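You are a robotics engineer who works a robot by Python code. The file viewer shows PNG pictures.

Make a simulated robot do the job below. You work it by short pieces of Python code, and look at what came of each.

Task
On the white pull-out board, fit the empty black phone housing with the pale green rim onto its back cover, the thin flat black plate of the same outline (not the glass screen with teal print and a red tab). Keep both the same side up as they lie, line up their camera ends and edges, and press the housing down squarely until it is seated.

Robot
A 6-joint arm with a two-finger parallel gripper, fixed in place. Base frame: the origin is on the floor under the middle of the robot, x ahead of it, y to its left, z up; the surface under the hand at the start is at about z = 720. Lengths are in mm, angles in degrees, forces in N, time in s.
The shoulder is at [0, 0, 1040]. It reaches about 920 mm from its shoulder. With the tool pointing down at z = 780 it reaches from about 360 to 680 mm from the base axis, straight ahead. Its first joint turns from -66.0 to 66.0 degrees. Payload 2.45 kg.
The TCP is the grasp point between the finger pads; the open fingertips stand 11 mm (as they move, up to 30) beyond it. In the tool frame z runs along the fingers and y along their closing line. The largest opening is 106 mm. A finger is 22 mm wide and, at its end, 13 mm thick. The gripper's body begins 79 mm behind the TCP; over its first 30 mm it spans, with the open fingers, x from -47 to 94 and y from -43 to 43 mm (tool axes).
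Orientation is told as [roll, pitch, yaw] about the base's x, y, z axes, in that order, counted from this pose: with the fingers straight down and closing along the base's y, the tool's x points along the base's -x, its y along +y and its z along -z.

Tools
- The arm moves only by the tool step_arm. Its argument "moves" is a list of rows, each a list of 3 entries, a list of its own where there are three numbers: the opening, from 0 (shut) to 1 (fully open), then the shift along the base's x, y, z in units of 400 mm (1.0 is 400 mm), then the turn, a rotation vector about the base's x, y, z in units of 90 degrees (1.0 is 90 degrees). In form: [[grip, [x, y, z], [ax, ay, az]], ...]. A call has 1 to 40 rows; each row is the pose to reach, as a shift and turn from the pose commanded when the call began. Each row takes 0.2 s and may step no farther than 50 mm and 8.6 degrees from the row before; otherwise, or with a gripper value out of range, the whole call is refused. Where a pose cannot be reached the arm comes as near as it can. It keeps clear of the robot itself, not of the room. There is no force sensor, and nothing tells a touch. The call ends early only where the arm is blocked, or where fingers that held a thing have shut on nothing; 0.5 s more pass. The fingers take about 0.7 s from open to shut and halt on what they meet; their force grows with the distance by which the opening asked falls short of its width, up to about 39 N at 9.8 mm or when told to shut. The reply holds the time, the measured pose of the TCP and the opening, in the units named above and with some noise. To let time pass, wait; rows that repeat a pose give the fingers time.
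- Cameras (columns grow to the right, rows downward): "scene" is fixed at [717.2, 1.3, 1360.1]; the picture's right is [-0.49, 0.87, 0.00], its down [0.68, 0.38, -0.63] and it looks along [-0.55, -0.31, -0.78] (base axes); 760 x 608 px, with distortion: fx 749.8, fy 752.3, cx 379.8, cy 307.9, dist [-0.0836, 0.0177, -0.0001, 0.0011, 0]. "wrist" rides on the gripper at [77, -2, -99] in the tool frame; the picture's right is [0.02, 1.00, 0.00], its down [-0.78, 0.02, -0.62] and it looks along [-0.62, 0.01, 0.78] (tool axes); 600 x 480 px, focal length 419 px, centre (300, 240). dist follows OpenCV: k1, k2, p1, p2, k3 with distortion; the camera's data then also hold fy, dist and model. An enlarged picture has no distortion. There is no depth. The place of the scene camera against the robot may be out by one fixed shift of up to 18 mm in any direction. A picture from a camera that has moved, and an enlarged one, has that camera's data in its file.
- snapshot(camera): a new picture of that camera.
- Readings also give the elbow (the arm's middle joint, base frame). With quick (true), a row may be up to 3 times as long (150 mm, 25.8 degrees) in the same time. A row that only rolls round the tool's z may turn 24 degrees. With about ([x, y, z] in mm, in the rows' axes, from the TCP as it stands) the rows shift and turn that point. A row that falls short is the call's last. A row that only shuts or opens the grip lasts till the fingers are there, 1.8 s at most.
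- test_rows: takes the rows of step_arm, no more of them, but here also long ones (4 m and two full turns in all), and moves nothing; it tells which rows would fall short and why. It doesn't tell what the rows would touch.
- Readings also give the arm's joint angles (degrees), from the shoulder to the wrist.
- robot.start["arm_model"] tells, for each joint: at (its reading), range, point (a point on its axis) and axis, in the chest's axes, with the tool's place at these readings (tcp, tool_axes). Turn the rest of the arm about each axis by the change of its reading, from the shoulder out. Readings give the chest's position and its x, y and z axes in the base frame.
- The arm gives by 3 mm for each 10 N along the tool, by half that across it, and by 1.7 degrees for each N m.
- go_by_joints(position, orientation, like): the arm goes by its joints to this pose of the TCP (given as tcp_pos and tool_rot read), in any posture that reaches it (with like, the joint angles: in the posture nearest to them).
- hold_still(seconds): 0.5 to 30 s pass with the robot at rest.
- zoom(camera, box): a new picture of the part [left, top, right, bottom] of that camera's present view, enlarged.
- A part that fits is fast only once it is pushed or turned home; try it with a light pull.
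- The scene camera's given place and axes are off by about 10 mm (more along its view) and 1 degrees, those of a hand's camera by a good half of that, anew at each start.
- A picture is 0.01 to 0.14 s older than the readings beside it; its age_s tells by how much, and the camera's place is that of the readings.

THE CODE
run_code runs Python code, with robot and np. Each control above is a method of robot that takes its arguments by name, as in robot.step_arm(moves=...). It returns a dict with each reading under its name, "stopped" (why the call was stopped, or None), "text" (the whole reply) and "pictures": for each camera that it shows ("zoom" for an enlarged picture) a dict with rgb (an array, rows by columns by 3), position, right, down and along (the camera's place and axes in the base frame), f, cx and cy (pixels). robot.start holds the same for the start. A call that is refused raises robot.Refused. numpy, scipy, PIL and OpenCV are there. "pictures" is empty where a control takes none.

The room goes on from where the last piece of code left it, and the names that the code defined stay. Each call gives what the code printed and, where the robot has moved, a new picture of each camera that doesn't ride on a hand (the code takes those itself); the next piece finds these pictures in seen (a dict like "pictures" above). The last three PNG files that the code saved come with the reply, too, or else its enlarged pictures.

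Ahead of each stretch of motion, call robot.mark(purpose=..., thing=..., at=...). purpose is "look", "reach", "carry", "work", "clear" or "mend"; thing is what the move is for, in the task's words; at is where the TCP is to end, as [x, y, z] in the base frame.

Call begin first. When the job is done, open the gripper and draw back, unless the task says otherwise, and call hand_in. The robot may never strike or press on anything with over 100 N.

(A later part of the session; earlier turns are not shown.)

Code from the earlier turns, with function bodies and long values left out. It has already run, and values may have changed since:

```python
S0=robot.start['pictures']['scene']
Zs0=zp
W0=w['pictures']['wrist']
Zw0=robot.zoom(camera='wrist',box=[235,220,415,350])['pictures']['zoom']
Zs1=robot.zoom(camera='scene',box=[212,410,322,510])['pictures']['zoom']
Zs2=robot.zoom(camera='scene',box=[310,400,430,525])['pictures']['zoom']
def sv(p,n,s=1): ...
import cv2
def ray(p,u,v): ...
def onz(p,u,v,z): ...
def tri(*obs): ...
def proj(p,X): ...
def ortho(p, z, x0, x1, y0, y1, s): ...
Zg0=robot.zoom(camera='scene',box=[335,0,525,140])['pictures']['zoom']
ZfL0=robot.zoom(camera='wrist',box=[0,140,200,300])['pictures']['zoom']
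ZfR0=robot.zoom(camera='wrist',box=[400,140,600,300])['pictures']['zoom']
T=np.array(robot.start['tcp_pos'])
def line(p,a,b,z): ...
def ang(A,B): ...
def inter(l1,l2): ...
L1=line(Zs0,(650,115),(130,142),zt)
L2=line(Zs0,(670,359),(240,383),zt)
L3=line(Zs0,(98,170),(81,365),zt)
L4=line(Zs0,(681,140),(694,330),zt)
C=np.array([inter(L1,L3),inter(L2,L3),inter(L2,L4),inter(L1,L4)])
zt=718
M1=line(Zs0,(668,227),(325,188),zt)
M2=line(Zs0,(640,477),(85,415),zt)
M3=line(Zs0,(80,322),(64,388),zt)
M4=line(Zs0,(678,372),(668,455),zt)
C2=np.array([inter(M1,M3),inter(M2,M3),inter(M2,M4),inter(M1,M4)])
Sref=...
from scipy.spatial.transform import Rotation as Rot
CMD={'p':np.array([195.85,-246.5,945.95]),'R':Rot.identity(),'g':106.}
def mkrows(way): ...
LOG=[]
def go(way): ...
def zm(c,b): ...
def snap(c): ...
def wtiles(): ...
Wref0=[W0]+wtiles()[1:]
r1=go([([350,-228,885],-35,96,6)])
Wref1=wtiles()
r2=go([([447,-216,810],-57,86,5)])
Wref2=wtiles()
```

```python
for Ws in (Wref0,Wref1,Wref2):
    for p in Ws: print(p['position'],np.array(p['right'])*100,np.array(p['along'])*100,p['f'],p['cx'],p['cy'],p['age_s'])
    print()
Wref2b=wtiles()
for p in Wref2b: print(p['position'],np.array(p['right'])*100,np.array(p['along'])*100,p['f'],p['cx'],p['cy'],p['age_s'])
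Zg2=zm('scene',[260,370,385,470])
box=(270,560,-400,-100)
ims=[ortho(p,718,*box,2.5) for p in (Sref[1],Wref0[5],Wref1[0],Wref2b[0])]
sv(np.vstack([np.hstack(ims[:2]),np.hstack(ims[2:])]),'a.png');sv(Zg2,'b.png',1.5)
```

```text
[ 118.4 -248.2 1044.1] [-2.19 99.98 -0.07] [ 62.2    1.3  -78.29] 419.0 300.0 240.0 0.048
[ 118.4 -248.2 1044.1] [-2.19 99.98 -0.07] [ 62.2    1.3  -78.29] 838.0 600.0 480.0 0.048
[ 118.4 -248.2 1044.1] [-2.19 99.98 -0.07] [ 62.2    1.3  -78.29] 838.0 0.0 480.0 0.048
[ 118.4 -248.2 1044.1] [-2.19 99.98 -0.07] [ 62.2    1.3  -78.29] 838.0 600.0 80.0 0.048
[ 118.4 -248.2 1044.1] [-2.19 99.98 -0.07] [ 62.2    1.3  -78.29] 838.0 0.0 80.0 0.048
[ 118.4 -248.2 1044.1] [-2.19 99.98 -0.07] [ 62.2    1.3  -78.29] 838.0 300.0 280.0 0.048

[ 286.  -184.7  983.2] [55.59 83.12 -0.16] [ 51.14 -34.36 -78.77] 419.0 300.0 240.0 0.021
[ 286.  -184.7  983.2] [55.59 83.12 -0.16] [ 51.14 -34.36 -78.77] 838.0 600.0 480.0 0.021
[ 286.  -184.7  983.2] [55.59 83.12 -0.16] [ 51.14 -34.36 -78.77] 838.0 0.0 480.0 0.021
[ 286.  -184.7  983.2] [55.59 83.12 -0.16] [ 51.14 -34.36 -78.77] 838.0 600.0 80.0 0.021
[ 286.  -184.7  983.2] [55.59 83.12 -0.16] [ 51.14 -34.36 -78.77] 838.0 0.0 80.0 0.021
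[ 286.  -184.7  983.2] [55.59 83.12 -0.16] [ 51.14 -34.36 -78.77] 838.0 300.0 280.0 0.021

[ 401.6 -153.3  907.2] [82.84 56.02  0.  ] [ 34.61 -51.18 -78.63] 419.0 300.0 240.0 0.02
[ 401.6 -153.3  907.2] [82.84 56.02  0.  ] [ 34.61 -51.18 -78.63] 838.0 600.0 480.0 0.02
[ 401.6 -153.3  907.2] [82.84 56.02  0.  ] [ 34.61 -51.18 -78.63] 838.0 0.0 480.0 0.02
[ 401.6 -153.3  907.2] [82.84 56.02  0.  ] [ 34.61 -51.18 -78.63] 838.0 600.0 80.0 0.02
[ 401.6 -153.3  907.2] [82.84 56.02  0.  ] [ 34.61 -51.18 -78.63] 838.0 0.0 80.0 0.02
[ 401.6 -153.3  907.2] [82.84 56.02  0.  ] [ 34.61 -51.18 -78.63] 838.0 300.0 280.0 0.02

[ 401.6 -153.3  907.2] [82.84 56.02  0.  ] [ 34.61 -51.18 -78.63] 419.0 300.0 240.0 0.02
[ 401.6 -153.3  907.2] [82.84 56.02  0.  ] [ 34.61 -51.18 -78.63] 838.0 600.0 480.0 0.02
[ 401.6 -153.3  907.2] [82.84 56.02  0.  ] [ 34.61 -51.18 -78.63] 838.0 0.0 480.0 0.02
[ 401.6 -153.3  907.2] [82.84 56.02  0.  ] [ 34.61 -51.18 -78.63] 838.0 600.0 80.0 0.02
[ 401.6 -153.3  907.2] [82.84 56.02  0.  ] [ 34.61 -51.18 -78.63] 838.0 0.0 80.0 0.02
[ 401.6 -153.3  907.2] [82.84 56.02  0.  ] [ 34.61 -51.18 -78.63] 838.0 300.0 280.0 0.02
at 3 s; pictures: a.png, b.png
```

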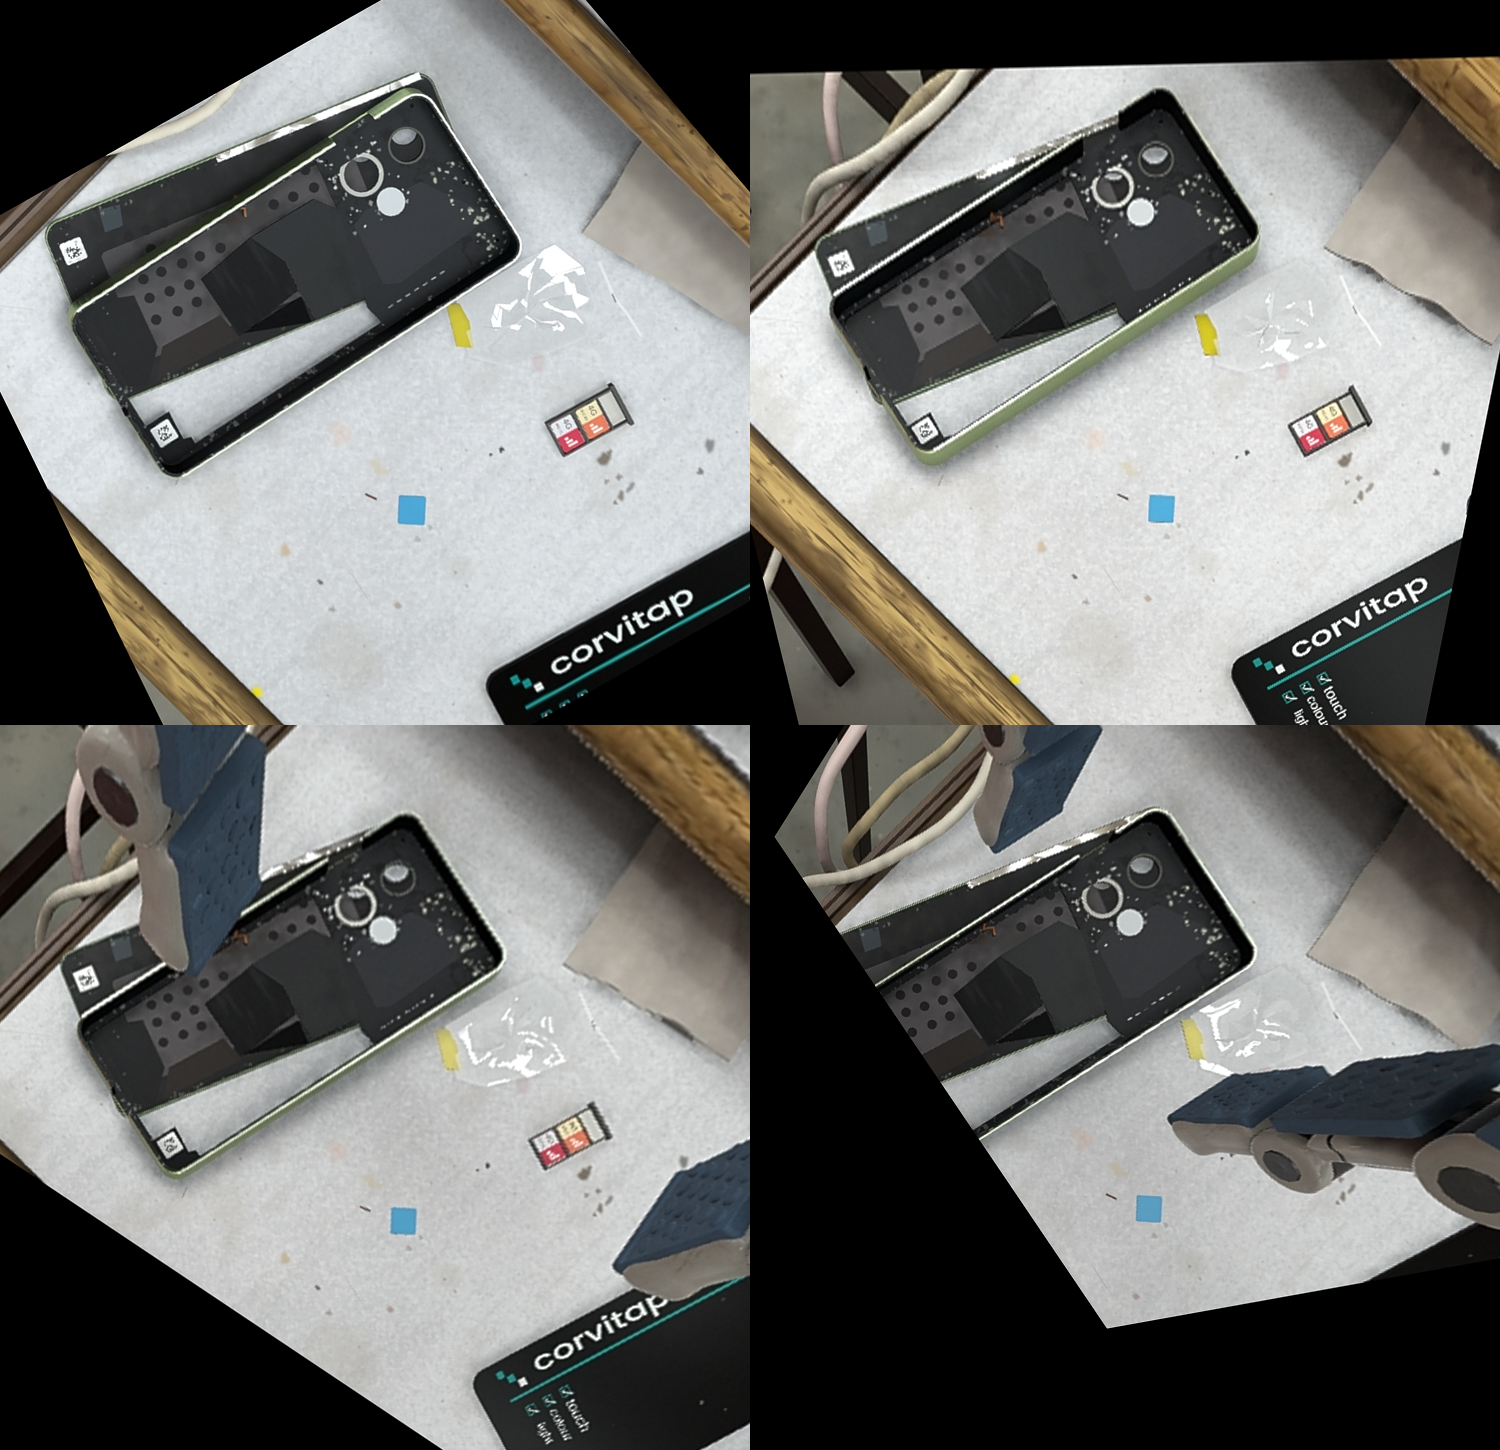

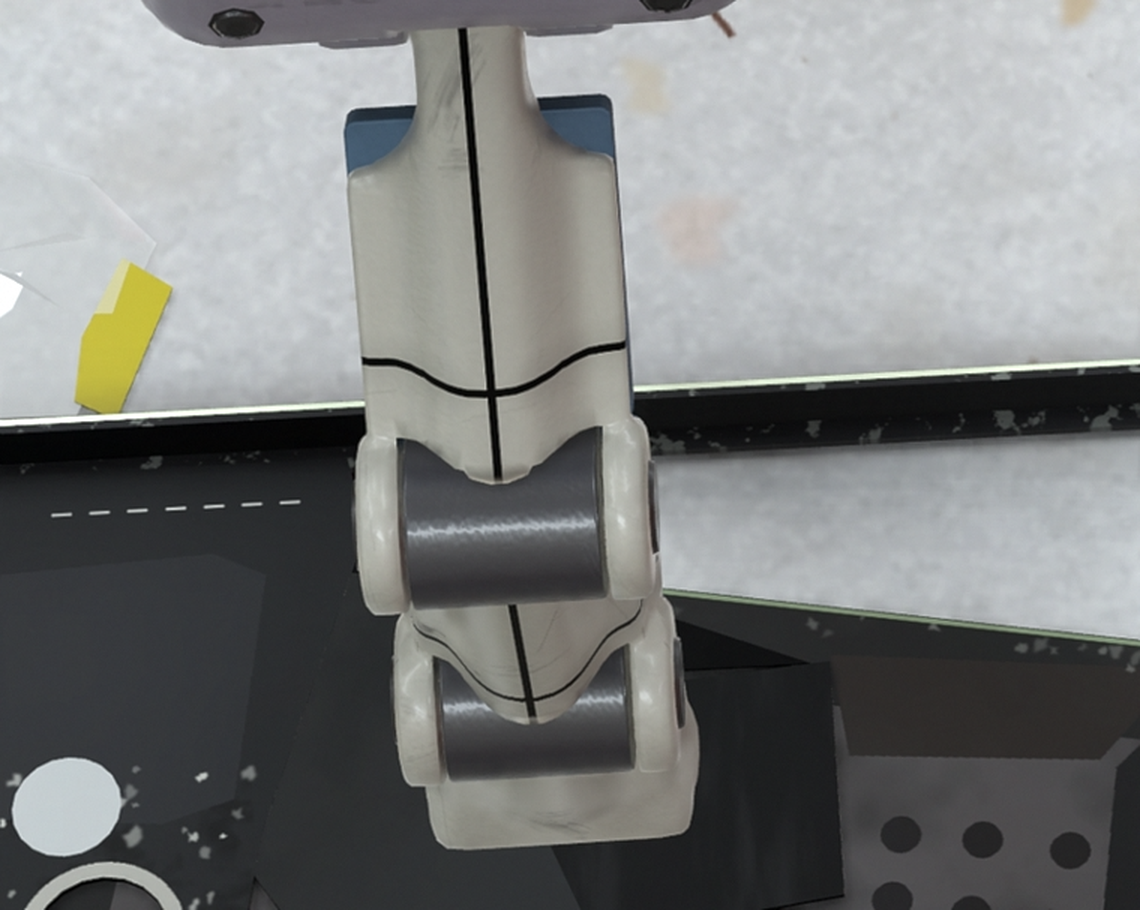

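```python
from scipy.optimize import least_squares
def o2w(u,v,box=box,s=2.5): return np.array([box[1]-(v+.5)/s,box[3]-(u+.5)/s])
# coarse anchors in ortho panels (blue, disk, paper corner, dot)
anch=[[(411,510),(391,201),(584,231),(313,187),(149,298)],
      [(411,508),(390,212),(575,249),(313,202),(167,303)],
      [(403,496),(383,206),(566,242),(311,194),(157,298)],
      [(398,484),(380,197),(558,230),(308,186),(157,289)]]
anch=[np.array([o2w(*a) for a in A]) for A in anch]
Aff=[cv2.estimateAffine2D(anch[0][:4].astype(np.float32),A[:4].astype(np.float32),method=cv2.RANSAC,ransacReprojThreshold=50)[0] for A in anch]
feats={'blue':(411,510,'b'),'wire':(371,496,'b'),'speck':(497,451,'b'),'brown':(604,458,'b'),'specks':(620,490,'b'),'g2':(704,458,'b'),'or':(285,550,'b'),'gs':(320,582,'b'),'ps':(398,605,'b'),'ps2':(332,609,'b'),'pink':(340,433,'b'),'yel':(378,467,'b'),'ydot':(257,692,'f'),
'sim':(580,428,'f'),'logo':(527,683,'f'),'cor':(580,655,'f'),'tap':(665,612,'f'),'qrC':(71,251,'f'),'qrH':(163,432,'f'),'disk':(391,201,'f'),'d1':(149,298,'c'),'d2':(175,312,'c'),'d3':(190,285,'c'),'d4':(293,197,'c'),'d5':(180,265,'c'),'d6':(313,187,'c'),'d7':(273,204,'c'),'d8':(167,290,'c'),'fl':(480,200,'f')}
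views=[[Sref[1],Sref[0],Sref[2]],Wref0[1:]+[Zw0],Wref1[1:],Wref2[1:]]
def patch(p,c,z,h,s,A=None):
    n=int(2*h*s)+1;g=(np.arange(n)-(n-1)/2)/s
    Y,X=np.meshgrid(g,g);P=np.stack([X.ravel()+c[0],Y.ravel()+c[1]],1)
    if A is not None:P=P@A[:,:2].T+A[:,2]
    uv=proj(p,np.c_[P,np.full(len(P),z)]).reshape(n,n,2).astype(np.float32)
    H,W=p['rgb'].shape[:2]
    m=min(uv[...,0].min(),uv[...,1].min(),W-1-uv[...,0].max(),H-1-uv[...,1].max())
    return cv2.remap(p['rgb'].astype(np.float32),uv[...,0],uv[...,1],cv2.INTER_CUBIC),m
def ncc(big,t):
    r=cv2.matchTemplate(cv2.GaussianBlur(big,(0,0),1.5),cv2.GaussianBlur(t,(0,0),1.5),cv2.TM_CCOEFF_NORMED)
    i,j=np.unravel_index(r.argmax(),r.shape)
    if i in(0,r.shape[0]-1) or j in (0,r.shape[1]-1): return None,0
    di=.5*(r[i-1,j]-r[i+1,j])/(r[i-1,j]-2*r[i,j]+r[i+1,j]);dj=.5*(r[i,j-1]-r[i,j+1])/(r[i,j-1]-2*r[i,j]+r[i,j+1])
    return np.array([i+di-(r.shape[0]-1)/2,j+dj-(r.shape[1]-1)/2]),r[i,j]
OBS=[]
for k,(u,v,ty) in feats.items():
    c=o2w(u,v);h={'c':3.4,'b':8,'f':7}[ty]
    if k.startswith('qr'):h=5
    t,m=patch(Sref[1],c,718,h,5)
    OBS.append((k,0,Sref[1],proj(Sref[1],[*c,718])[0]));out=[]
    for vi in (1,2,3):
        best=max(((patch(p,c,718,h+3.6,5,Aff[vi]),p) for p in views[vi]),key=lambda x:(x[0][1]>0,x[1]['f'],x[0][1]))
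        (big,m),p=best
        if m<0: out.append(None);continue
        d,sc=ncc(big,t)
        out.append((None if d is None else (d/5).round(1).tolist(),round(float(sc),2)))
        if sc>0.8:
            q=Aff[vi][:,:2]@(c+d/5)+Aff[vi][:,2];OBS.append((k,vi,p,proj(p,[*q,718])[0]))
    print(k,out)
```

```text
blue [([-0.4, 0.1], 0.99), ([0.3, 0.2], 0.99), ([0.2, -0.1], 0.99)]
wire [([-0.8, -0.0], 0.99), None, ([-0.0, 0.0], 0.98)]
speck [([0.2, 0.3], 0.99), ([1.1, 0.3], 0.99), ([0.6, -0.2], 0.02)]
brown [([1.8, 0.9], 0.96), ([2.7, 0.4], 0.96), (None, 0.0)]
specks [([1.6, 1.1], 0.99), ([2.6, 0.4], 0.99), None]
g2 [([2.5, 1.2], 1.0), (None, 0.0), (None, 0.0)]
or [([-1.6, -0.6], 0.98), None, None]
gs [([-1.1, -0.2], 0.98), None, None]
ps [([-0.2, 0.5], 0.97), ([0.2, 0.2], 0.96), None]
ps2 [([-0.9, 0.0], 0.98), ([-0.6, 0.0], 0.98), None]
pink [([-1.5, -0.6], 0.96), ([-0.8, 0.0], 0.86), ([-0.4, 0.0], 0.95)]
yel [([-1.0, -0.2], 0.97), ([-0.3, 0.1], 0.94), ([-0.1, -0.1], 0.97)]
ydot [([-1.3, -0.1], 1.0), None, None]
sim [([2.6, 0.8], 0.92), ([3.2, 0.3], 0.94), (None, 0.0)]
logo [(None, 0.0), ([3.3, 0.4], 0.98), None]
cor [(None, 0.0), (None, 0.0), None]
tap [(None, 0.0), (None, 0.0), None]
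qrC [(None, 0.0), ([-3.5, -0.5], 0.99), None]
qrH [([-0.4, -0.9], 0.92), ([-0.9, 0.2], 0.94), None]
disk [([1.6, -0.7], 0.98), ([1.7, 0.4], 0.99), ([1.0, -0.1], 1.0)]
d1 [([-2.5, -2.2], 0.99), ([-2.3, -0.2], 1.0), None]
d2 [([-2.1, -1.9], 0.99), ([-2.0, -0.1], 0.99), ([-0.9, 0.4], 1.0)]
d3 [([-2.1, -1.9], 0.99), ([-1.9, -0.1], 0.99), ([-0.9, 0.4], 0.99)]
d4 [([-1.1, -1.6], 0.98), ([-0.7, 0.1], 0.99), ([-0.4, 0.2], 0.99)]
d5 [([-2.2, -2.0], 0.99), ([-2.0, -0.1], 0.99), ([-1.0, 0.4], 1.0)]
d6 [([-0.9, -1.5], 0.99), ([-0.5, 0.1], 0.99), ([-0.3, 0.2], 0.99)]
d7 [([-1.4, -1.7], 0.99), ([-0.9, 0.0], 0.99), ([-0.5, 0.3], 0.99)]
d8 [([-2.3, -2.0], 0.99), ([-2.1, -0.2], 0.99), ([-1.0, 0.4], 1.0)]
fl [(None, 0.0), (None, 0.0), (None, 0.0)]
at 3 s; pictures: none, as the robot has not moved
```

```python
def Rm(p):
    M=np.array([p['right'],p['down'],p['along']]).T;U,_,Vt=np.linalg.svd(M);return U@Vt
def corr(p,d):
    R=Rm(p);q=dict(p);q['position']=np.array(p['position'])+R@d[:3]
    R2=R@Rot.from_rotvec(np.radians(d[3:6])).as_matrix();q['right'],q['down'],q['along']=R2.T;return q
def BA(OBS,nv,extra=None,verbose=True):
    names=sorted({o[0] for o in OBS if sum(x[0]==o[0] for x in OBS)>=2});O=[o for o in OBS if o[0] in names]
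    X0=np.array([tri(*[(o[2],*o[3]) for o in O if o[0]==n])[0] for n in names])
    Rs=[Rm(o[2]) for o in O]
    def unpack(x): return x[:6],x[6:12],x[12:14],x[14:14+6*nv].reshape(nv,6),x[14+6*nv:].reshape(-1,3)
    def res(x):
        ds,dw,zz,dn,X=unpack(x);r=[]
        D=[ds]+[dw+dn[i] for i in range(nv)];DR=[Rot.from_rotvec(np.radians(d[3:])).as_matrix() for d in D]
        for o,R in zip(O,Rs):
            k,vi,p,uv=o[:4];sg=o[4] if len(o)>4 else 0.3
            c=DR[vi].T@(R.T@(X[names.index(k)]-p['position'])-D[vi][:3])
            r+=[(p['cx']+p['f']*c[0]/c[2]-uv[0]-PO)/sg,(p['cy']+p['f']*c[1]/c[2]-uv[1]-PO)/sg]
        for n,P in zip(names,X):
            ty=feats.get(n,(0,0,'f'))[2]
            if ty=='b': r.append((P[2]-zz[0])/0.2)
            if ty=='c': r.append((P[2]-zz[1])/0.1)
        r+=list(ds/[12,12,15,1,1,1])+list(dw/[4,4,7,.6,.6,.6])+list((dn/[.15,.15,.15,.04,.04,.04]).ravel())
        if extra: r+=list(extra(ds,dw,zz,dict(zip(names,X))))
        return np.array(r)
    x0=np.r_[np.zeros(12),718,719,np.zeros(6*nv),X0.ravel()]
    s=least_squares(res,x0,loss='soft_l1',f_scale=2,x_scale='jac')
    ds,dw,zz,dn,X=unpack(s.x);sd=np.sqrt(np.diag(np.linalg.inv(s.jac.T@s.jac)))
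    if verbose:
        print('scene',ds,sd[:6]);print('wrist',dw,sd[6:12]);print('z',zz,sd[12:14]);print(dn);rr=s.fun[:2*len(O)].reshape(-1,2);print('rms',np.sqrt((rr**2).mean()))
        for o,e in zip(O,rr):
            if np.abs(e).max()>3:print('out',o[0],o[1],e)
    return ds,dw,zz,dn,dict(zip(names,X))
PO=0.5
ds,dw,zz,dn,PX=BA(OBS,3)
for k,v in PX.items():print(k,v)
```

```text
scene [ 9.15  5.93 21.99 -0.27 -0.99 -0.04] [3.9  4.2  4.86 0.17 0.25 0.31]
wrist [-4.2  -0.69 -5.54 -0.04  0.59 -0.2 ] [1.68 3.29 4.51 0.1  0.24 0.31]
z [710.23 711.26] [5.23 5.24]
[[ 0.05 -0.04  0.15  0.04  0.04 -0.01]
 [-0.19  0.08 -0.32 -0.04 -0.1   0.01]
 [ 0.12 -0.04  0.09  0.01  0.03  0.  ]]
rms 0.22476184100719065
blue [ 361.11 -264.53  710.29]
brown [ 381.94 -340.15  710.35]
d1 [ 443.25 -160.93  711.27]
d2 [ 437.9  -171.13  711.29]
d3 [ 448.41 -176.92  711.27]
d4 [ 482.93 -217.02  711.24]
d5 [ 456.17 -172.93  711.28]
d6 [ 486.89 -224.83  711.23]
d7 [ 480.16 -209.18  711.24]
d8 [ 446.41 -167.93  711.28]
disk [ 482.05 -255.08  712.18]
g2 [ 382.   -379.73  710.17]
gs [ 332.88 -229.08  710.23]
logo [ 295.56 -309.45  712.42]
or [ 345.22 -215.27  710.24]
pink [ 390.75 -236.5   710.22]
ps [ 324.16 -259.72  710.25]
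ps2 [ 322.45 -233.88  710.25]
qrC [ 461.26 -130.28  711.24]
qrH [ 391.83 -166.55  712.42]
sim [ 393.96 -330.21  711.3 ]
speck [ 384.18 -298.21  710.17]
specks [ 369.32 -346.66  710.16]
wire [ 366.39 -248.77  710.24]
ydot [ 290.08 -204.7   710.24]
yel [ 377.66 -251.54  710.18]
at 3 s; pictures: none, as the robot has not moved
```

```python
ZfL2=zm('wrist',[70,145,200,265]);ZfR2=zm('wrist',[400,145,530,265])
sv(ZfL2,'a.png',2);sv(ZfR2,'b.png',2)
def toolR(rot): return Rot.from_euler('xyz',rot,degrees=True).as_matrix()@np.diag([-1,1,-1])
def intool(p,r):
    R=toolR(r['tool_rot']);q=dict(p);q['position']=R.T@(np.array(p['position'])-r['tcp_pos'])
    for k in('right','down','along'):q[k]=R.T@np.array(p[k])
    return q
for p,r in((W0,robot.start),(Wref1[0],r1),(Wref2[0],r2)):
    q=intool(p,r);print(q['position'],q['right']*100,q['along']*100)
qL=intool(corr(ZfL0,dw),robot.start);qR=intool(corr(ZfR0,dw),robot.start);print(qL['position'])
def ony(p,u,v,y):
    o,d=ray(p,u,v);return o+d*(y-o[1])/d[1]
for a,b in(((826,178),(385,206)),((904,500),(294,523)),((632,445),(585,475)),((742,797),(459,820)),((572,555),(647,583)),((692,890),(509,912))):
    print(ony(qL,a[0]/2,a[1]/2,-53),ony(qR,b[0]/2,b[1]/2,53))
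qs=intool(corr(Zg0,ds),robot.start)
for a,b in(((826,178),(277,505)),((904,500),(211,573)),((632,445),(268,357)),((742,797),(198,426)),((572,555),(266,312)),((692,890),(197,380))):
    print(tri((qL,a[0]/2,a[1]/2),(qs,b[0]/1.5,b[1]/1.5)))
```

```text
[ 77.5  -2.  -98.1] [ 2.19 99.98  0.07] [-62.2    1.3   78.29]
[ 76.84  -1.25 -98.26] [ 2.14 99.97  0.  ] [-62.15   1.32  78.34]
[ 76.69  -2.99 -97.39] [ 2.21 99.98 -0.34] [-62.18   1.64  78.3 ]
[  81.4    -6.29 -102.02]
[ 17.47 -53.    10.98] [11.17 53.   24.47]
[ -2.88 -53.    11.21] [-10.7  53.   23.4]
[ 19.26 -53.   -15.09] [13.05 53.   -4.55]
[ -0.84 -53.   -15.15] [-8.65 53.   -5.56]
[ 18.81 -53.   -22.1 ] [ 12.66  53.   -12.42]
[ -0.38 -53.   -21.73] [ -8.22  53.   -12.74]
(array([ 13.01, -56.29,  18.83]), [0.04, 0.04])
(array([ -8.16, -55.93,  18.3 ]), [0.0, 0.0])
(array([ 13.27, -57.61,  -6.8 ]), [0.14, 0.14])
(array([ -8.34, -57.33,  -7.29]), [0.09, 0.09])
(array([ 12.89, -57.57, -14.66]), [0.19, 0.19])
(array([ -7.8 , -57.45, -14.63]), [0.27, 0.27])
at 3 s; pictures: a.png, b.png
```

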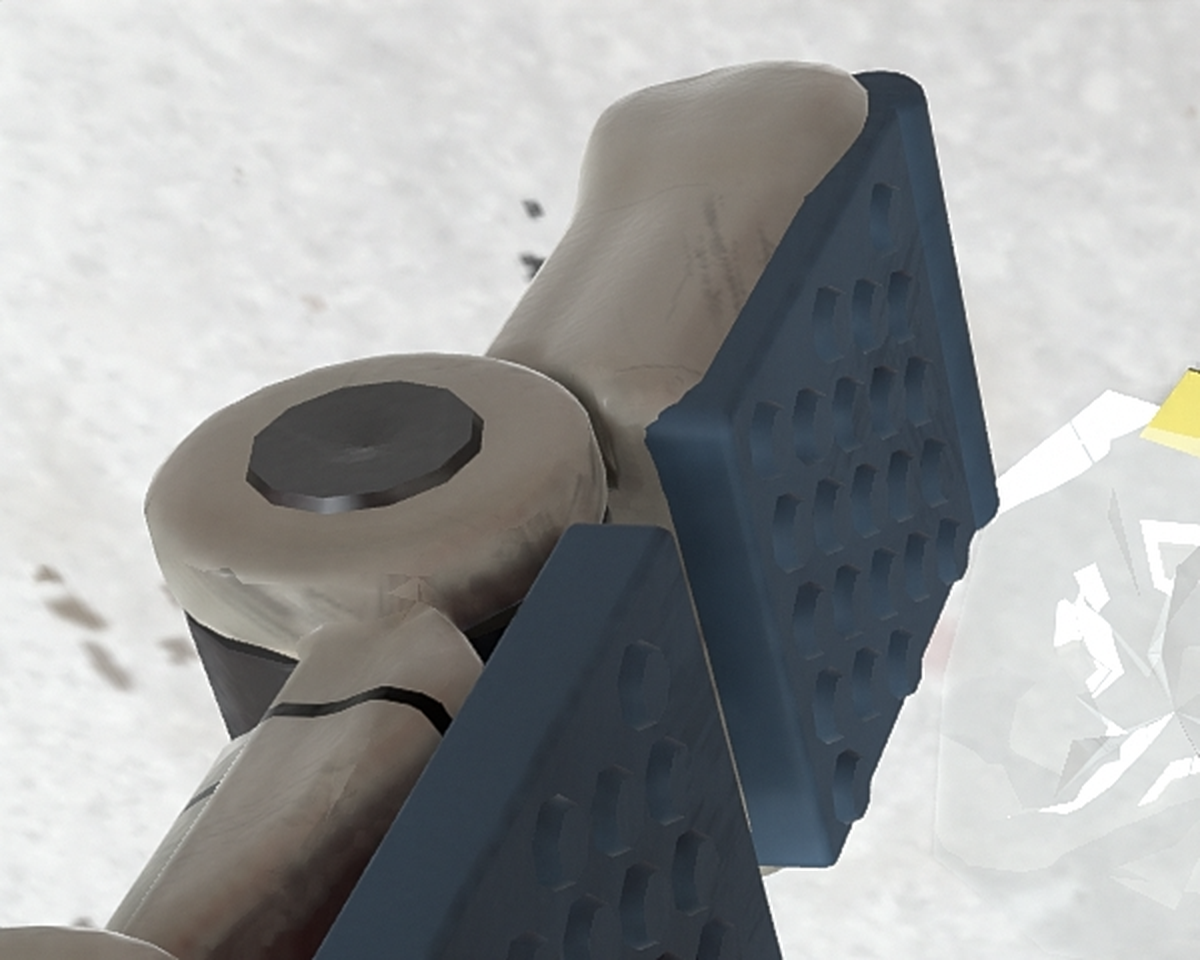

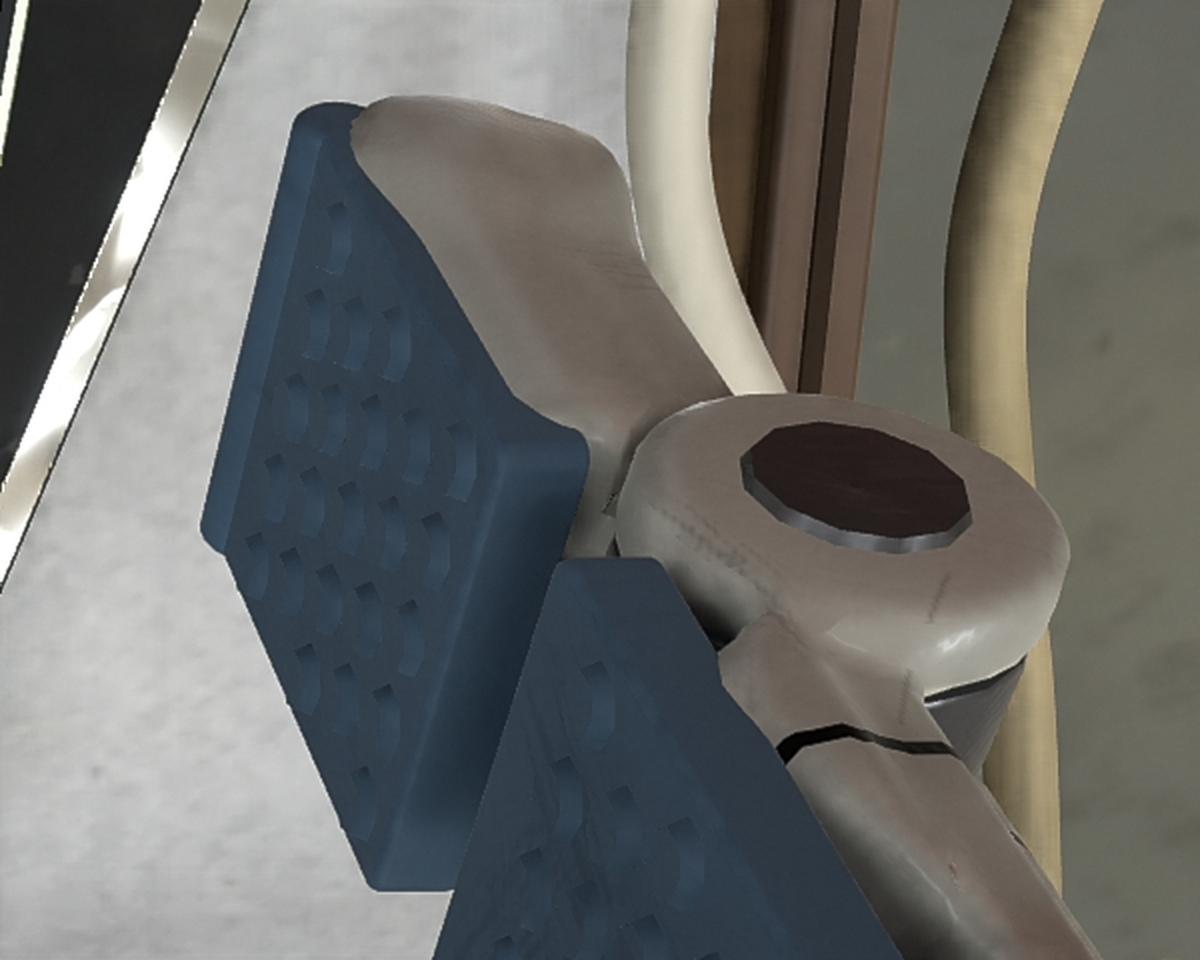

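```python
Mq=[intool(p,r) for p,r in((W0,robot.start),(Wref1[0],r1),(Wref2[0],r2))]
MR=Rot.from_matrix([Rm(q) for q in Mq]).mean().as_matrix();Mt=np.array([77.,-2.1,-98.5])
def mount(p):
    q=dict(p);q['position']=Mt;q['right'],q['down'],q['along']=MR.T;return q
def toolpose(p):
    R=Rm(p)@MR.T;return np.array(p['position'])-R@Mt,R
FP=[((826,178),(385,206),(277,505)),((904,500),(294,523),(211,573)),((632,445),(585,475),(268,357)),((742,797),(459,820),(198,426)),((572,555),(647,583),(266,312)),((692,890),(509,912),(197,380))]
def symtri(pL,a,pR,b):
    o,d=ray(pL,*a);o2,d2=ray(pR,*b);m=np.array([1,-1,1]);return (o*m,d*m),(o2,d2)
def BA2(OBS,nv,verbose=True,x0=None):
    names=sorted({o[0] for o in OBS if sum(x[0]==o[0] for x in OBS)>=2});O=[o for o in OBS if o[0] in names]
    X0=np.array([tri(*[(o[2],*o[3]) for o in O if o[0]==n])[0] for n in names])
    Rs=np.array([Rm(o[2]) for o in O]);Ps=np.array([o[2]['position'] for o in O]);idx=np.array([names.index(o[0]) for o in O]);vis=np.array([o[1] for o in O])
    fs=np.array([o[2]['f'] for o in O]);cs=np.array([[o[2]['cx'],o[2]['cy']] for o in O]);UV=np.array([o[3] for o in O]);sg=np.array([o[4] if len(o)>4 else .2 for o in O])
    ty=np.array([feats.get(n,(0,0,'f'))[2] for n in names])
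    def unpack(x): return x[:6],x[6:12],x[12:14],x[14:14+6*nv].reshape(nv,6),x[14+6*nv:32+6*nv].reshape(-1,3),x[32+6*nv:].reshape(-1,3)
    def res(x):
        ds,dw,zz,dn,F,X=unpack(x)
        D=np.array([ds]+[dw+dn[i] for i in range(nv)]);DR=Rot.from_rotvec(np.radians(D[:,3:])).as_matrix()
        c=np.einsum('nji,nj->ni',DR[vis],np.einsum('nji,nj->ni',Rs,X[idx]-Ps)-D[vis,:3])
        r=list(((cs+fs[:,None]*c[:,:2]/c[:,2:]-UV-PO)/sg[:,None]).ravel())
        r+=list((X[ty=='b',2]-zz[0])/.1)+list((X[ty=='c',2]-zz[1])/.1)
        r+=list(ds/[12,12,15,1,1,1])+list(dw/[4,4,7,.6,.6,.6])+list((dn/[.35,.35,.35,.1,.1,.1]).ravel())
        L=F*[1,-1,1];T,R=toolpose(corr(W0,dn[0]))
        r+=list(((proj(corr(mount(ZfL0),dw),L)*2-[f[0] for f in FP])/3).ravel())
        r+=list(((proj(corr(mount(ZfR0),dw),F)*2-[f[1] for f in FP])/3).ravel())
        r+=list(((proj(corr(Zg0,ds),L@R.T+T)*1.5-[f[2] for f in FP])/3).ravel())
        r+=[(F[0,0]+F[1,0])/.4,(F[2,0]+F[3,0])/.6,(F[4,0]+F[5,0])/.6,(F[0,1]-53)/1,(F[1,1]-53)/1,(F[0,2]-10)/1,(F[1,2]-10)/1]
        r+=list(((F[0::2,1:]-F[1::2,1:])/.4).ravel())
        return np.array(r)
    x0=np.r_[np.zeros(12),718,719,np.zeros(6*nv),[10,53,10,-10,53,10,10,54,-15,-10,54,-15,10,54,-22,-10,54,-22],X0.ravel()]
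    s=least_squares(res,x0,x_scale='jac');s=least_squares(res,s.x,loss='soft_l1',f_scale=2,x_scale='jac')
    ds,dw,zz,dn,F,X=unpack(s.x);sd=np.sqrt(np.diag(np.linalg.inv(s.jac.T@s.jac)))
    if verbose:
        print('cost',s.cost);print('scene',ds,sd[:6]);print('wrist',dw,sd[6:12]);print('z',zz,sd[12:14]);print(dn);print(F);rr=s.fun[:2*len(O)].reshape(-1,2);print('rms',np.sqrt((rr**2).mean()))
        for o,e in zip(O,rr):
            if np.abs(e).max()>3:print('out',o[0],o[1],e)
    return ds,dw,zz,dn,F,dict(zip(names,X))
ds,dw,zz,dn,F,PX=BA2(OBS,3)
for k,v in PX.items():print(k,v)
qL=corr(mount(ZfL2),dw);qR=corr(mount(ZfR2),dw);print(qL['position'])
for i,(a,b) in enumerate((((924,92),(294,122)),((998,508),(201,530)),((727,420),(497,450)),((835,863),(368,886)),((671,531),(556,564)))):
    y=F[i,1]-10.05;print(ony(qL,a[0]/2,a[1]/2,-y),ony(qR,b[0]/2,b[1]/2,y))
for i,p in enumerate((W0,Wref1[0],Wref2[0])):
    T,R=toolpose(corr(p,dn[i]));print(T,Rot.from_matrix(R@np.diag([-1,1,-1])).as_euler('xyz',degrees=True))
```

```text
cost 17.24063834907817
scene [ 3.77  4.15 12.6  -0.25 -0.63  0.56] [0.99 1.5  1.56 0.11 0.07 0.07]
wrist [ -0.58   6.29 -10.24  -0.07   0.15   0.3 ] [0.26 0.52 0.71 0.1  0.1  0.04]
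z [717.76 718.84] [0.86 0.89]
[[-0.33  0.11  0.28  0.04  0.04  0.03]
 [-0.27 -0.14 -0.72 -0.05 -0.12  0.06]
 [ 0.39 -0.19  0.08  0.04  0.03  0.05]]
[[ 10.7   53.25  10.26]
 [-10.7   53.32  10.05]
 [ 10.97  54.55 -15.27]
 [-10.85  54.68 -15.54]
 [ 10.5   54.57 -22.9 ]
 [-10.21  54.59 -22.87]]
rms 0.26630378928073495
blue [ 364.24 -264.19  717.79]
brown [ 384.16 -340.23  717.9 ]
d1 [ 447.82 -161.38  718.84]
d2 [ 442.33 -171.53  718.86]
d3 [ 452.79 -177.47  718.84]
d4 [ 486.87 -218.06  718.82]
d5 [ 460.6  -173.56  718.86]
d6 [ 490.73 -225.93  718.82]
d7 [ 484.19 -210.18  718.81]
d8 [ 450.89 -168.43  718.86]
disk [ 485.51 -256.17  719.79]
g2 [ 383.72 -379.85  717.75]
gs [ 336.42 -228.32  717.75]
logo [ 297.95 -308.45  719.84]
or [ 348.95 -214.64  717.75]
pink [ 394.29 -236.46  717.75]
ps [ 327.26 -258.92  717.75]
ps2 [ 325.87 -232.99  717.74]
qrC [ 466.24 -130.89  718.81]
qrH [ 396.24 -166.37  719.92]
sim [ 396.32 -330.4   718.91]
speck [ 386.93 -298.22  717.74]
specks [ 371.42 -346.59  717.74]
wire [ 369.74 -248.46  717.76]
ydot [ 293.84 -203.38  717.68]
yel [ 380.99 -251.36  717.71]
[  78.43   -2.72 -110.43]
[ 10.7  -43.2   19.77] [10.69 43.2  19.71]
[-10.7  -43.27  19.68] [-10.69  43.27  19.75]
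[ 10.84 -44.5   -6.29] [10.72 44.5  -6.04]
[-10.9  -44.63  -5.74] [-11.02  44.63  -5.59]
[ 10.82 -44.52 -13.41] [ 10.63  44.52 -13.25]
[ 195.64 -246.48  945.42] [-0.04  0.02  0.01]
[ 348.83 -227.15  884.67] [ -0.21   0.37 -35.15]
[ 445.02 -216.11  808.08] [ -0.01   0.33 -57.2 ]
at 3 s; pictures: none, as the robot has not moved
```

```python
def CS(p): return corr(p,ds)
def CW(p,i): return corr(p,dw+dn[i])
def fr(pose,u,v,z):
    x,y,t=pose;t=np.radians(t);u,v,z=np.broadcast_arrays(u,v,z)
    return np.stack([x+u*np.cos(t)-v*np.sin(t),y+u*np.sin(t)+v*np.cos(t),z+0.*u],-1)
def samp(p,P):
    uv=(proj(p,P.reshape(-1,3))-PO).reshape(P.shape[:-1]+(2,)).astype(np.float32)
    return cv2.remap(p['rgb'],uv[...,0],uv[...,1],cv2.INTER_CUBIC)
def rect(p,pose,z,s=6,U=(-95,95),V=(-50,50),outline=None):
    us=U[0]+(np.arange(int((U[1]-U[0])*s))+.5)/s;vs=V[1]-(np.arange(int((V[1]-V[0])*s))+.5)/s
    im=samp(p,fr(pose,us[None],vs[:,None],z)).copy()
    if outline:
        a,b=outline
        for u in(-a,a):
            j=int((u-U[0])*s)
            if 0<=j<im.shape[1]: im[::4,j]=(255,0,0)
        for v in(-b,b):
            i=int((V[1]-v)*s)
            if 0<=i<im.shape[0]: im[i,::4]=(255,0,0)
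    return im
p=CS(Zs0);zt=727
L1=line(p,(650,113),(130,140),zt);L2=line(p,(670,361),(240,385),zt);L3=line(p,(96,170),(79,365),zt);L4=line(p,(682,140),(696,330),zt)
C=np.array([inter(L1,L3),inter(L2,L3),inter(L2,L4),inter(L1,L4)]);print(ang(*L1),ang(*L2),C.mean(0),np.linalg.norm(C-np.roll(C,1,0),axis=1))
H=[*C.mean(0),(ang(*L1)+ang(*L2))/2]
ims=[rect(q,H,727,4.5,outline=(83,38.5)) for q in (CS(Zs0),CW(Zw0,0),CW(Wref1[2],1),CW(Wref2[0],2))]
sv(np.vstack([np.hstack(ims[:2]),np.hstack(ims[2:])]),'a.png')
```

```text
-57.66482668338787 -57.55115992304433 [ 456.04 -216.17] [166.17  77.07 165.76  76.74]
at 3 s; pictures: a.png
```

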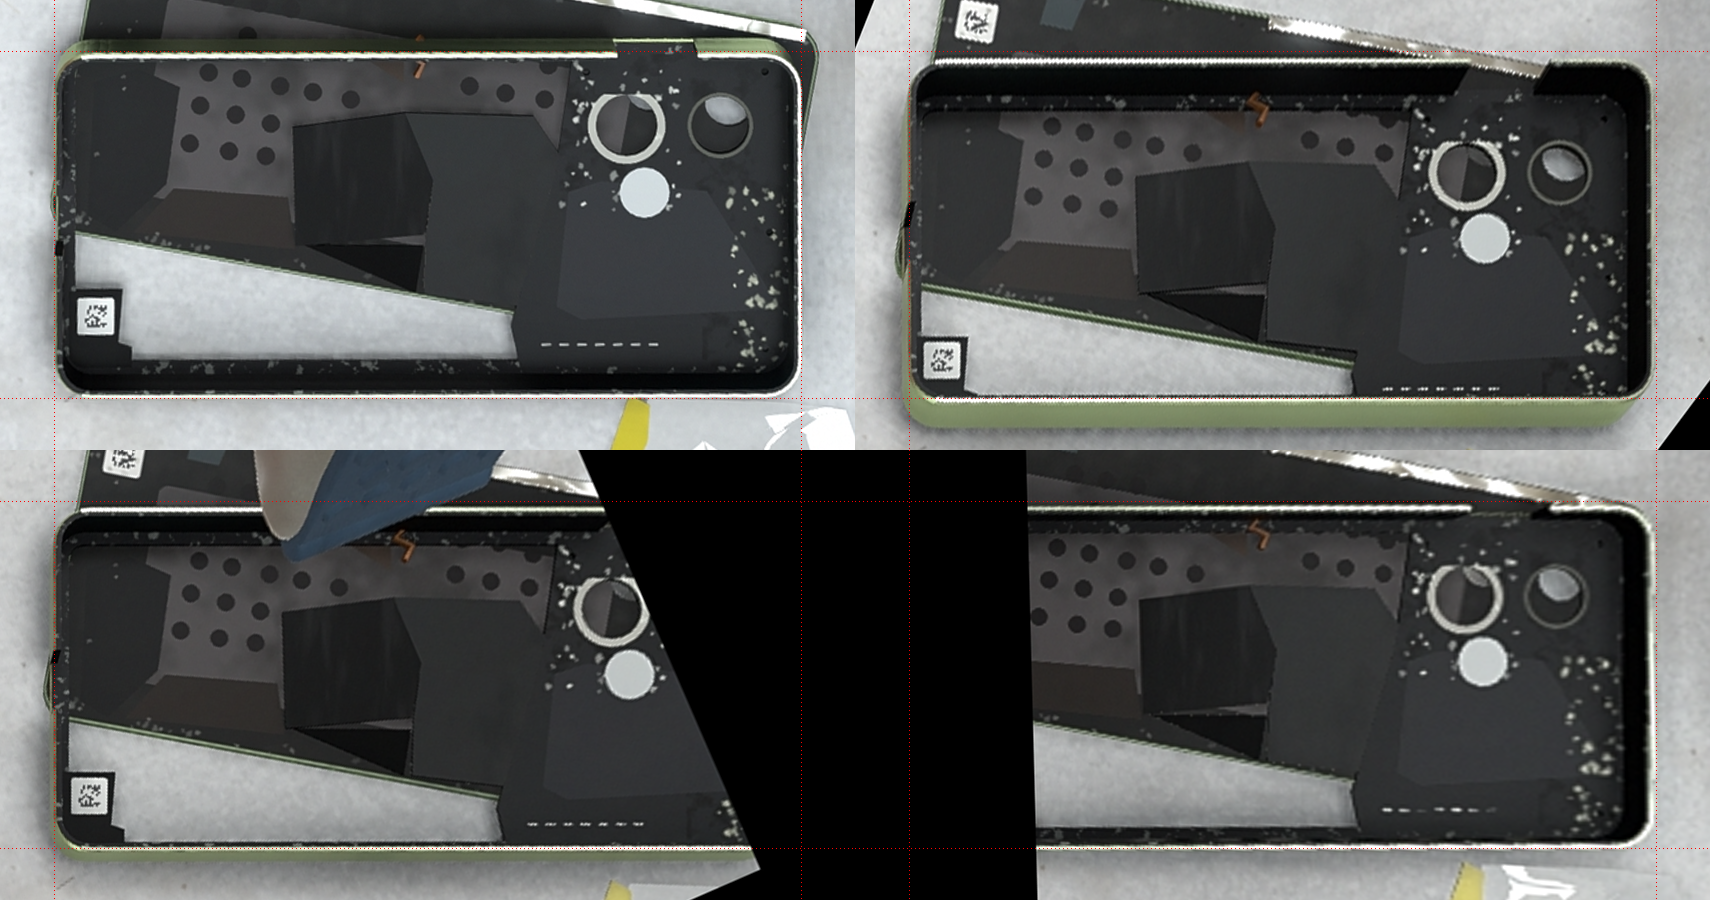

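```python
Wz2=[zm('wrist',b) for b in([220,0,490,150],[235,140,420,275],[330,0,500,136])]
def strips(specs,pose,name,s=30,half=6):
    # each: (picture, z, side, nominal, (a,b)); shows the edge squeezed along its length
    rows=[]
    for (p,z,side,nom,(a,b),lab) in specs:
        t=np.linspace(a,b,400);n=nom+(np.arange(int(2*half*s))+.5)/s-half
        P=fr(pose,t[:,None],n[None],z) if side=='v' else fr(pose,n[None],t[:,None],z)
        im=samp(p,P).astype(float).reshape(100,4,-1,3).mean(1);im=(255*(im/255)**.7).astype(np.uint8)
        im=np.vstack([np.full((34,im.shape[1],3),255,np.uint8),im]).copy()
        for k in range(int(np.ceil(nom-half)),int(nom+half)+1):
            j=int((k-nom+half)*s);cv2.line(im,(j,28),(j,40),(255,0,0),1);cv2.line(im,(j,128),(j,134),(255,0,0),1);cv2.putText(im,str(abs(k)),(j-8,26),0,.38,(0,0,0),1)
        cv2.putText(im,f'{lab} {side}{nom} z{z} {a}..{b}',(2,11),0,.42,(0,0,200),1)
        rows.append(np.pad(im,((3,3),(6,6),(0,0))))
    while len(rows)%4: rows.append(rows[0]*0)
    sv(np.vstack([np.hstack(rows[i:i+4]) for i in range(0,len(rows),4)]),name)
H=[*fr(H,-.2,-.7,0)[:2],-57.6];print(H)
s0,s1,s2=CS(Zs0),CS(Zs1),CS(Zs2);w0=CW(Zw0,0);w1=CW(Wref1[2],1);w2=[CW(p,2) for p in Wz2]
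zt=726.4
strips([(s0,zt,'v',-38,(-70,70),'s0'),(s0,zt,'v',38,(-70,38),'s0'),(s2,zt,'u',-82,(-28,28),'s2'),(s1,zt,'u',82,(-28,28),'s1'),
(w0,zt,'v',-38,(-70,70),'w0'),(w0,zt,'v',38,(-70,38),'w0'),(w0,zt,'u',-82,(-28,28),'w0'),(w0,zt,'u',82,(-28,28),'w0'),
(w2[0],zt,'v',-38,(-40,20),'w2'),(w2[0],zt,'v',38,(-40,20),'w2'),(w1,zt,'u',-82,(-28,28),'w1'),(w2[1],zt,'u',82,(-28,28),'w2'),
(w0,718.9,'v',-38,(-70,70),'w0'),(s0,718.9,'v',38,(-70,38),'s0'),(w0,718.9,'u',-82,(-28,28),'w0'),(s1,718.9,'u',82,(-28,28),'s1')],H,'a.png')
zt=718.8;p=s0
M1=line(p,(668,226),(325,187),zt);M2=line(p,(640,477),(85,415),zt);M3=line(p,(80,322),(64,388),zt);M4=line(p,(678,372),(668,455),zt)
C2=np.array([inter(M1,M3),inter(M2,M3),inter(M2,M4),inter(M1,M4)]);K=[*C2.mean(0),(ang(*M1)+ang(*M2))/2];print(K)
strips([(s2,zt,'v',-38,(-70,15),'s2'),(s2,zt,'v',38,(-70,-8),'s2'),(s2,zt,'u',-82,(8,28),'s2'),(s1,zt,'u',82,(14,29),'s1'),
(w0,zt,'v',-38,(-70,15),'w0'),(w0,zt,'v',38,(-70,60),'w0'),(w0,zt,'u',-82,(14,28),'w0'),(s0,zt,'v',38,(-70,70),'s0'),
(w2[0],zt,'v',-38,(-35,15),'w2'),(w2[0],zt,'v',38,(-50,10),'w2'),(w1,zt,'u',-82,(12,28),'w1'),(w1,zt,'v',-38,(-70,15),'w1')],K,'b.png')
sv(np.vstack([rect(s0,K,zt,6,outline=(82.5,38)),rect(CW(Wref2[5],2),K,zt,6,outline=(82.5,38))]),'c.png')
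```

```text
[np.float64(455.3396911032065), np.float64(-216.37682061353144), -57.6]
[np.float64(471.5496258178888), np.float64(-209.4966876259904), np.float64(-67.96490292744548)]
at 3 s; pictures: a.png, b.png, c.png
```

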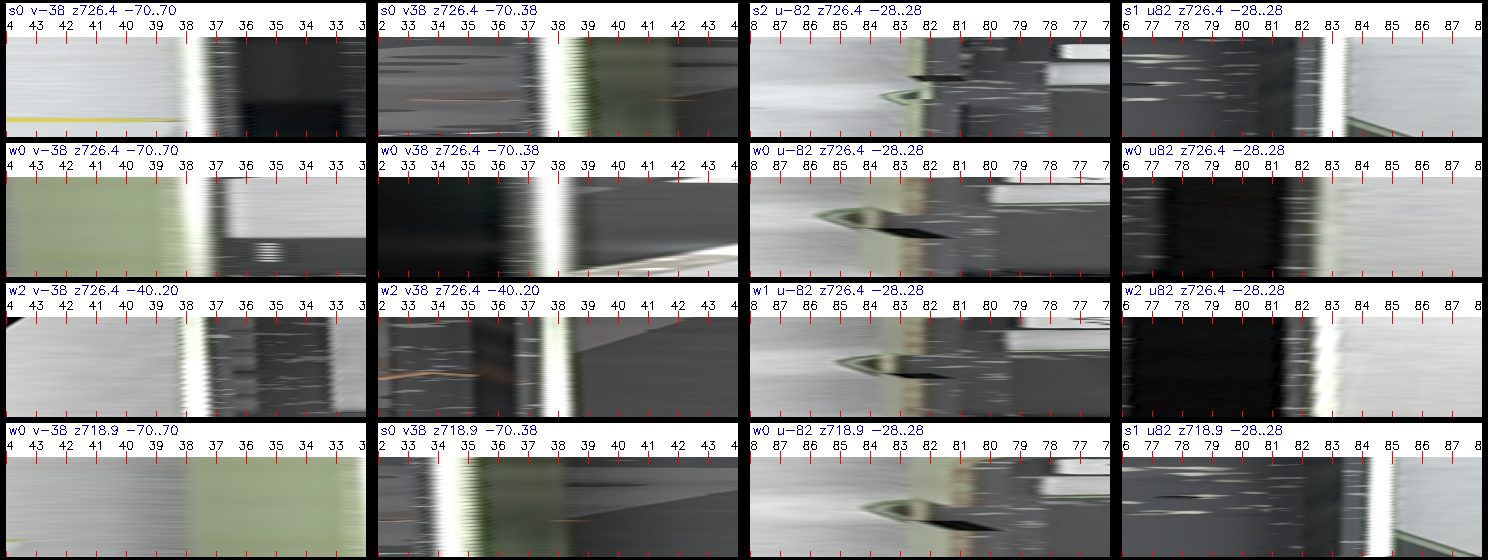

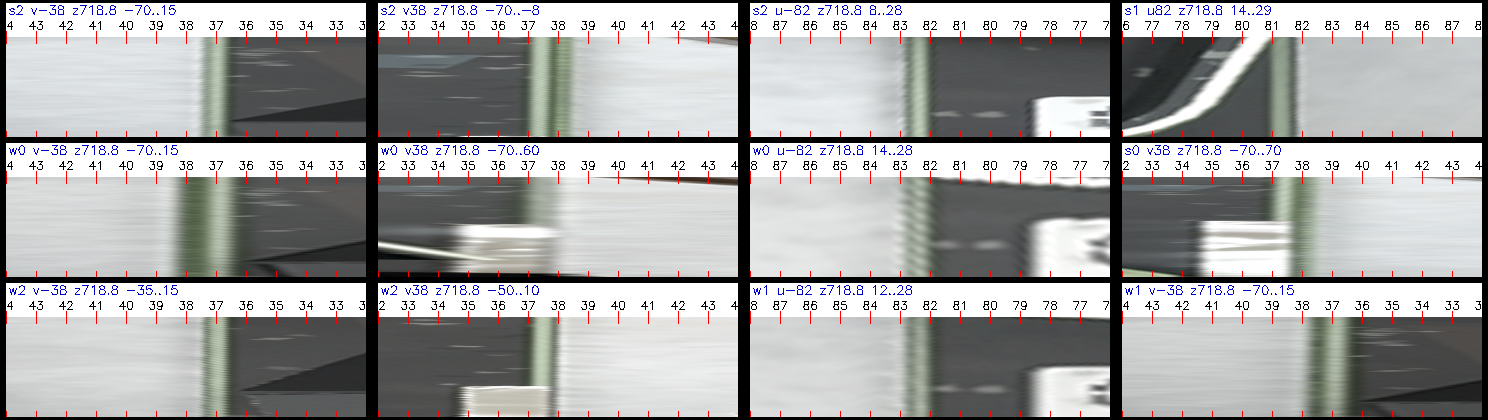

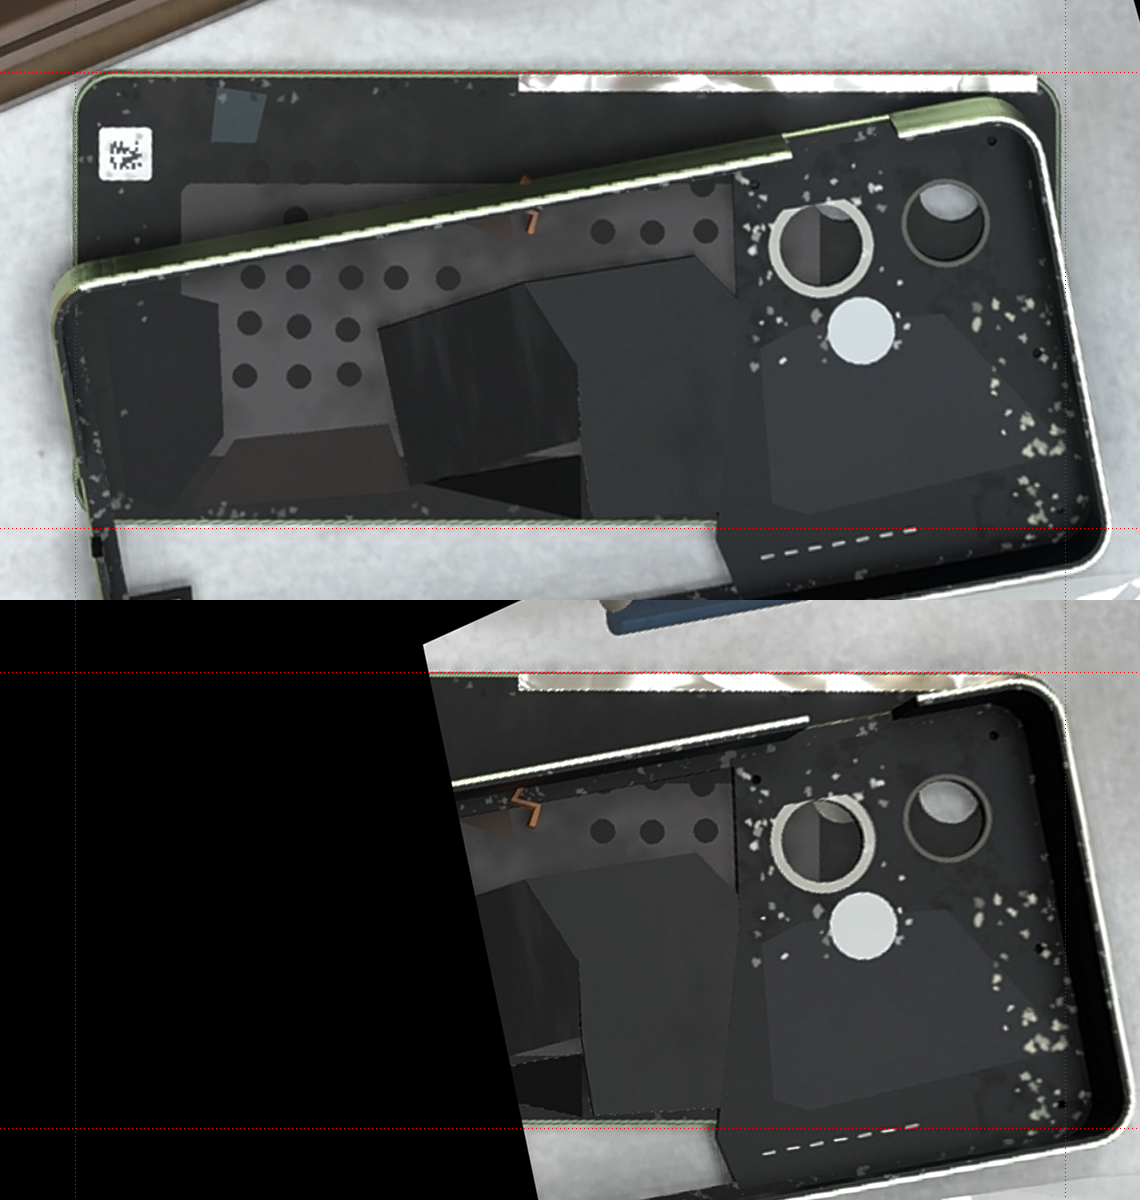

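```python
H0=[*fr(H,.3,.15,0)[:2],-57.55];K0=[*fr(K,-.55,.2,0)[:2],-67.96];print(H0,K0)
def E(r,p,y): return Rot.from_euler('xyz',[r,p,y],degrees=True)
robot.mark(purpose='reach',thing='black phone housing with the pale green rim',at=[455.6,-216.5,745])
r3=go([([456.5,-216.4,775],E(.1,-.3,-57.4),86,2),([457.2,-216.5,753],E(.1,-.3,-57.4),86,2)])
Wref3=wtiles();Zs3=zm('scene',[205,390,430,540]);Zg3=zm('scene',[260,430,385,530])
ZfL3=zm('wrist',[70,145,200,265]);ZfR3=zm('wrist',[400,145,530,265])
def show(T,R): return T,Rot.from_matrix(R@np.diag([-1,1,-1])).as_euler('xyz',degrees=True)
print(*show(*toolpose(Wref3[0])))
sv(Wref3[0],'a.png',2);sv(Zs3,'b.png',1.5)
```

```text
[np.float64(455.6270883305255), np.float64(-216.54974497193518), -57.55] [np.float64(471.52867069715677), np.float64(-208.91182791382423), -67.96]
cmd [ 457.2 -216.5  753. ] [  0.1  -0.3 -57.4] 86 | got [455.1, -215.6, 752.4] [-0.1, -0.2, -57.2] 85.9 t 4.3 None
[ 456.82 -216.97  753.87] [ -0.15  -0.2  -57.13]
at 4 s; pictures: scene, a.png, b.png
```

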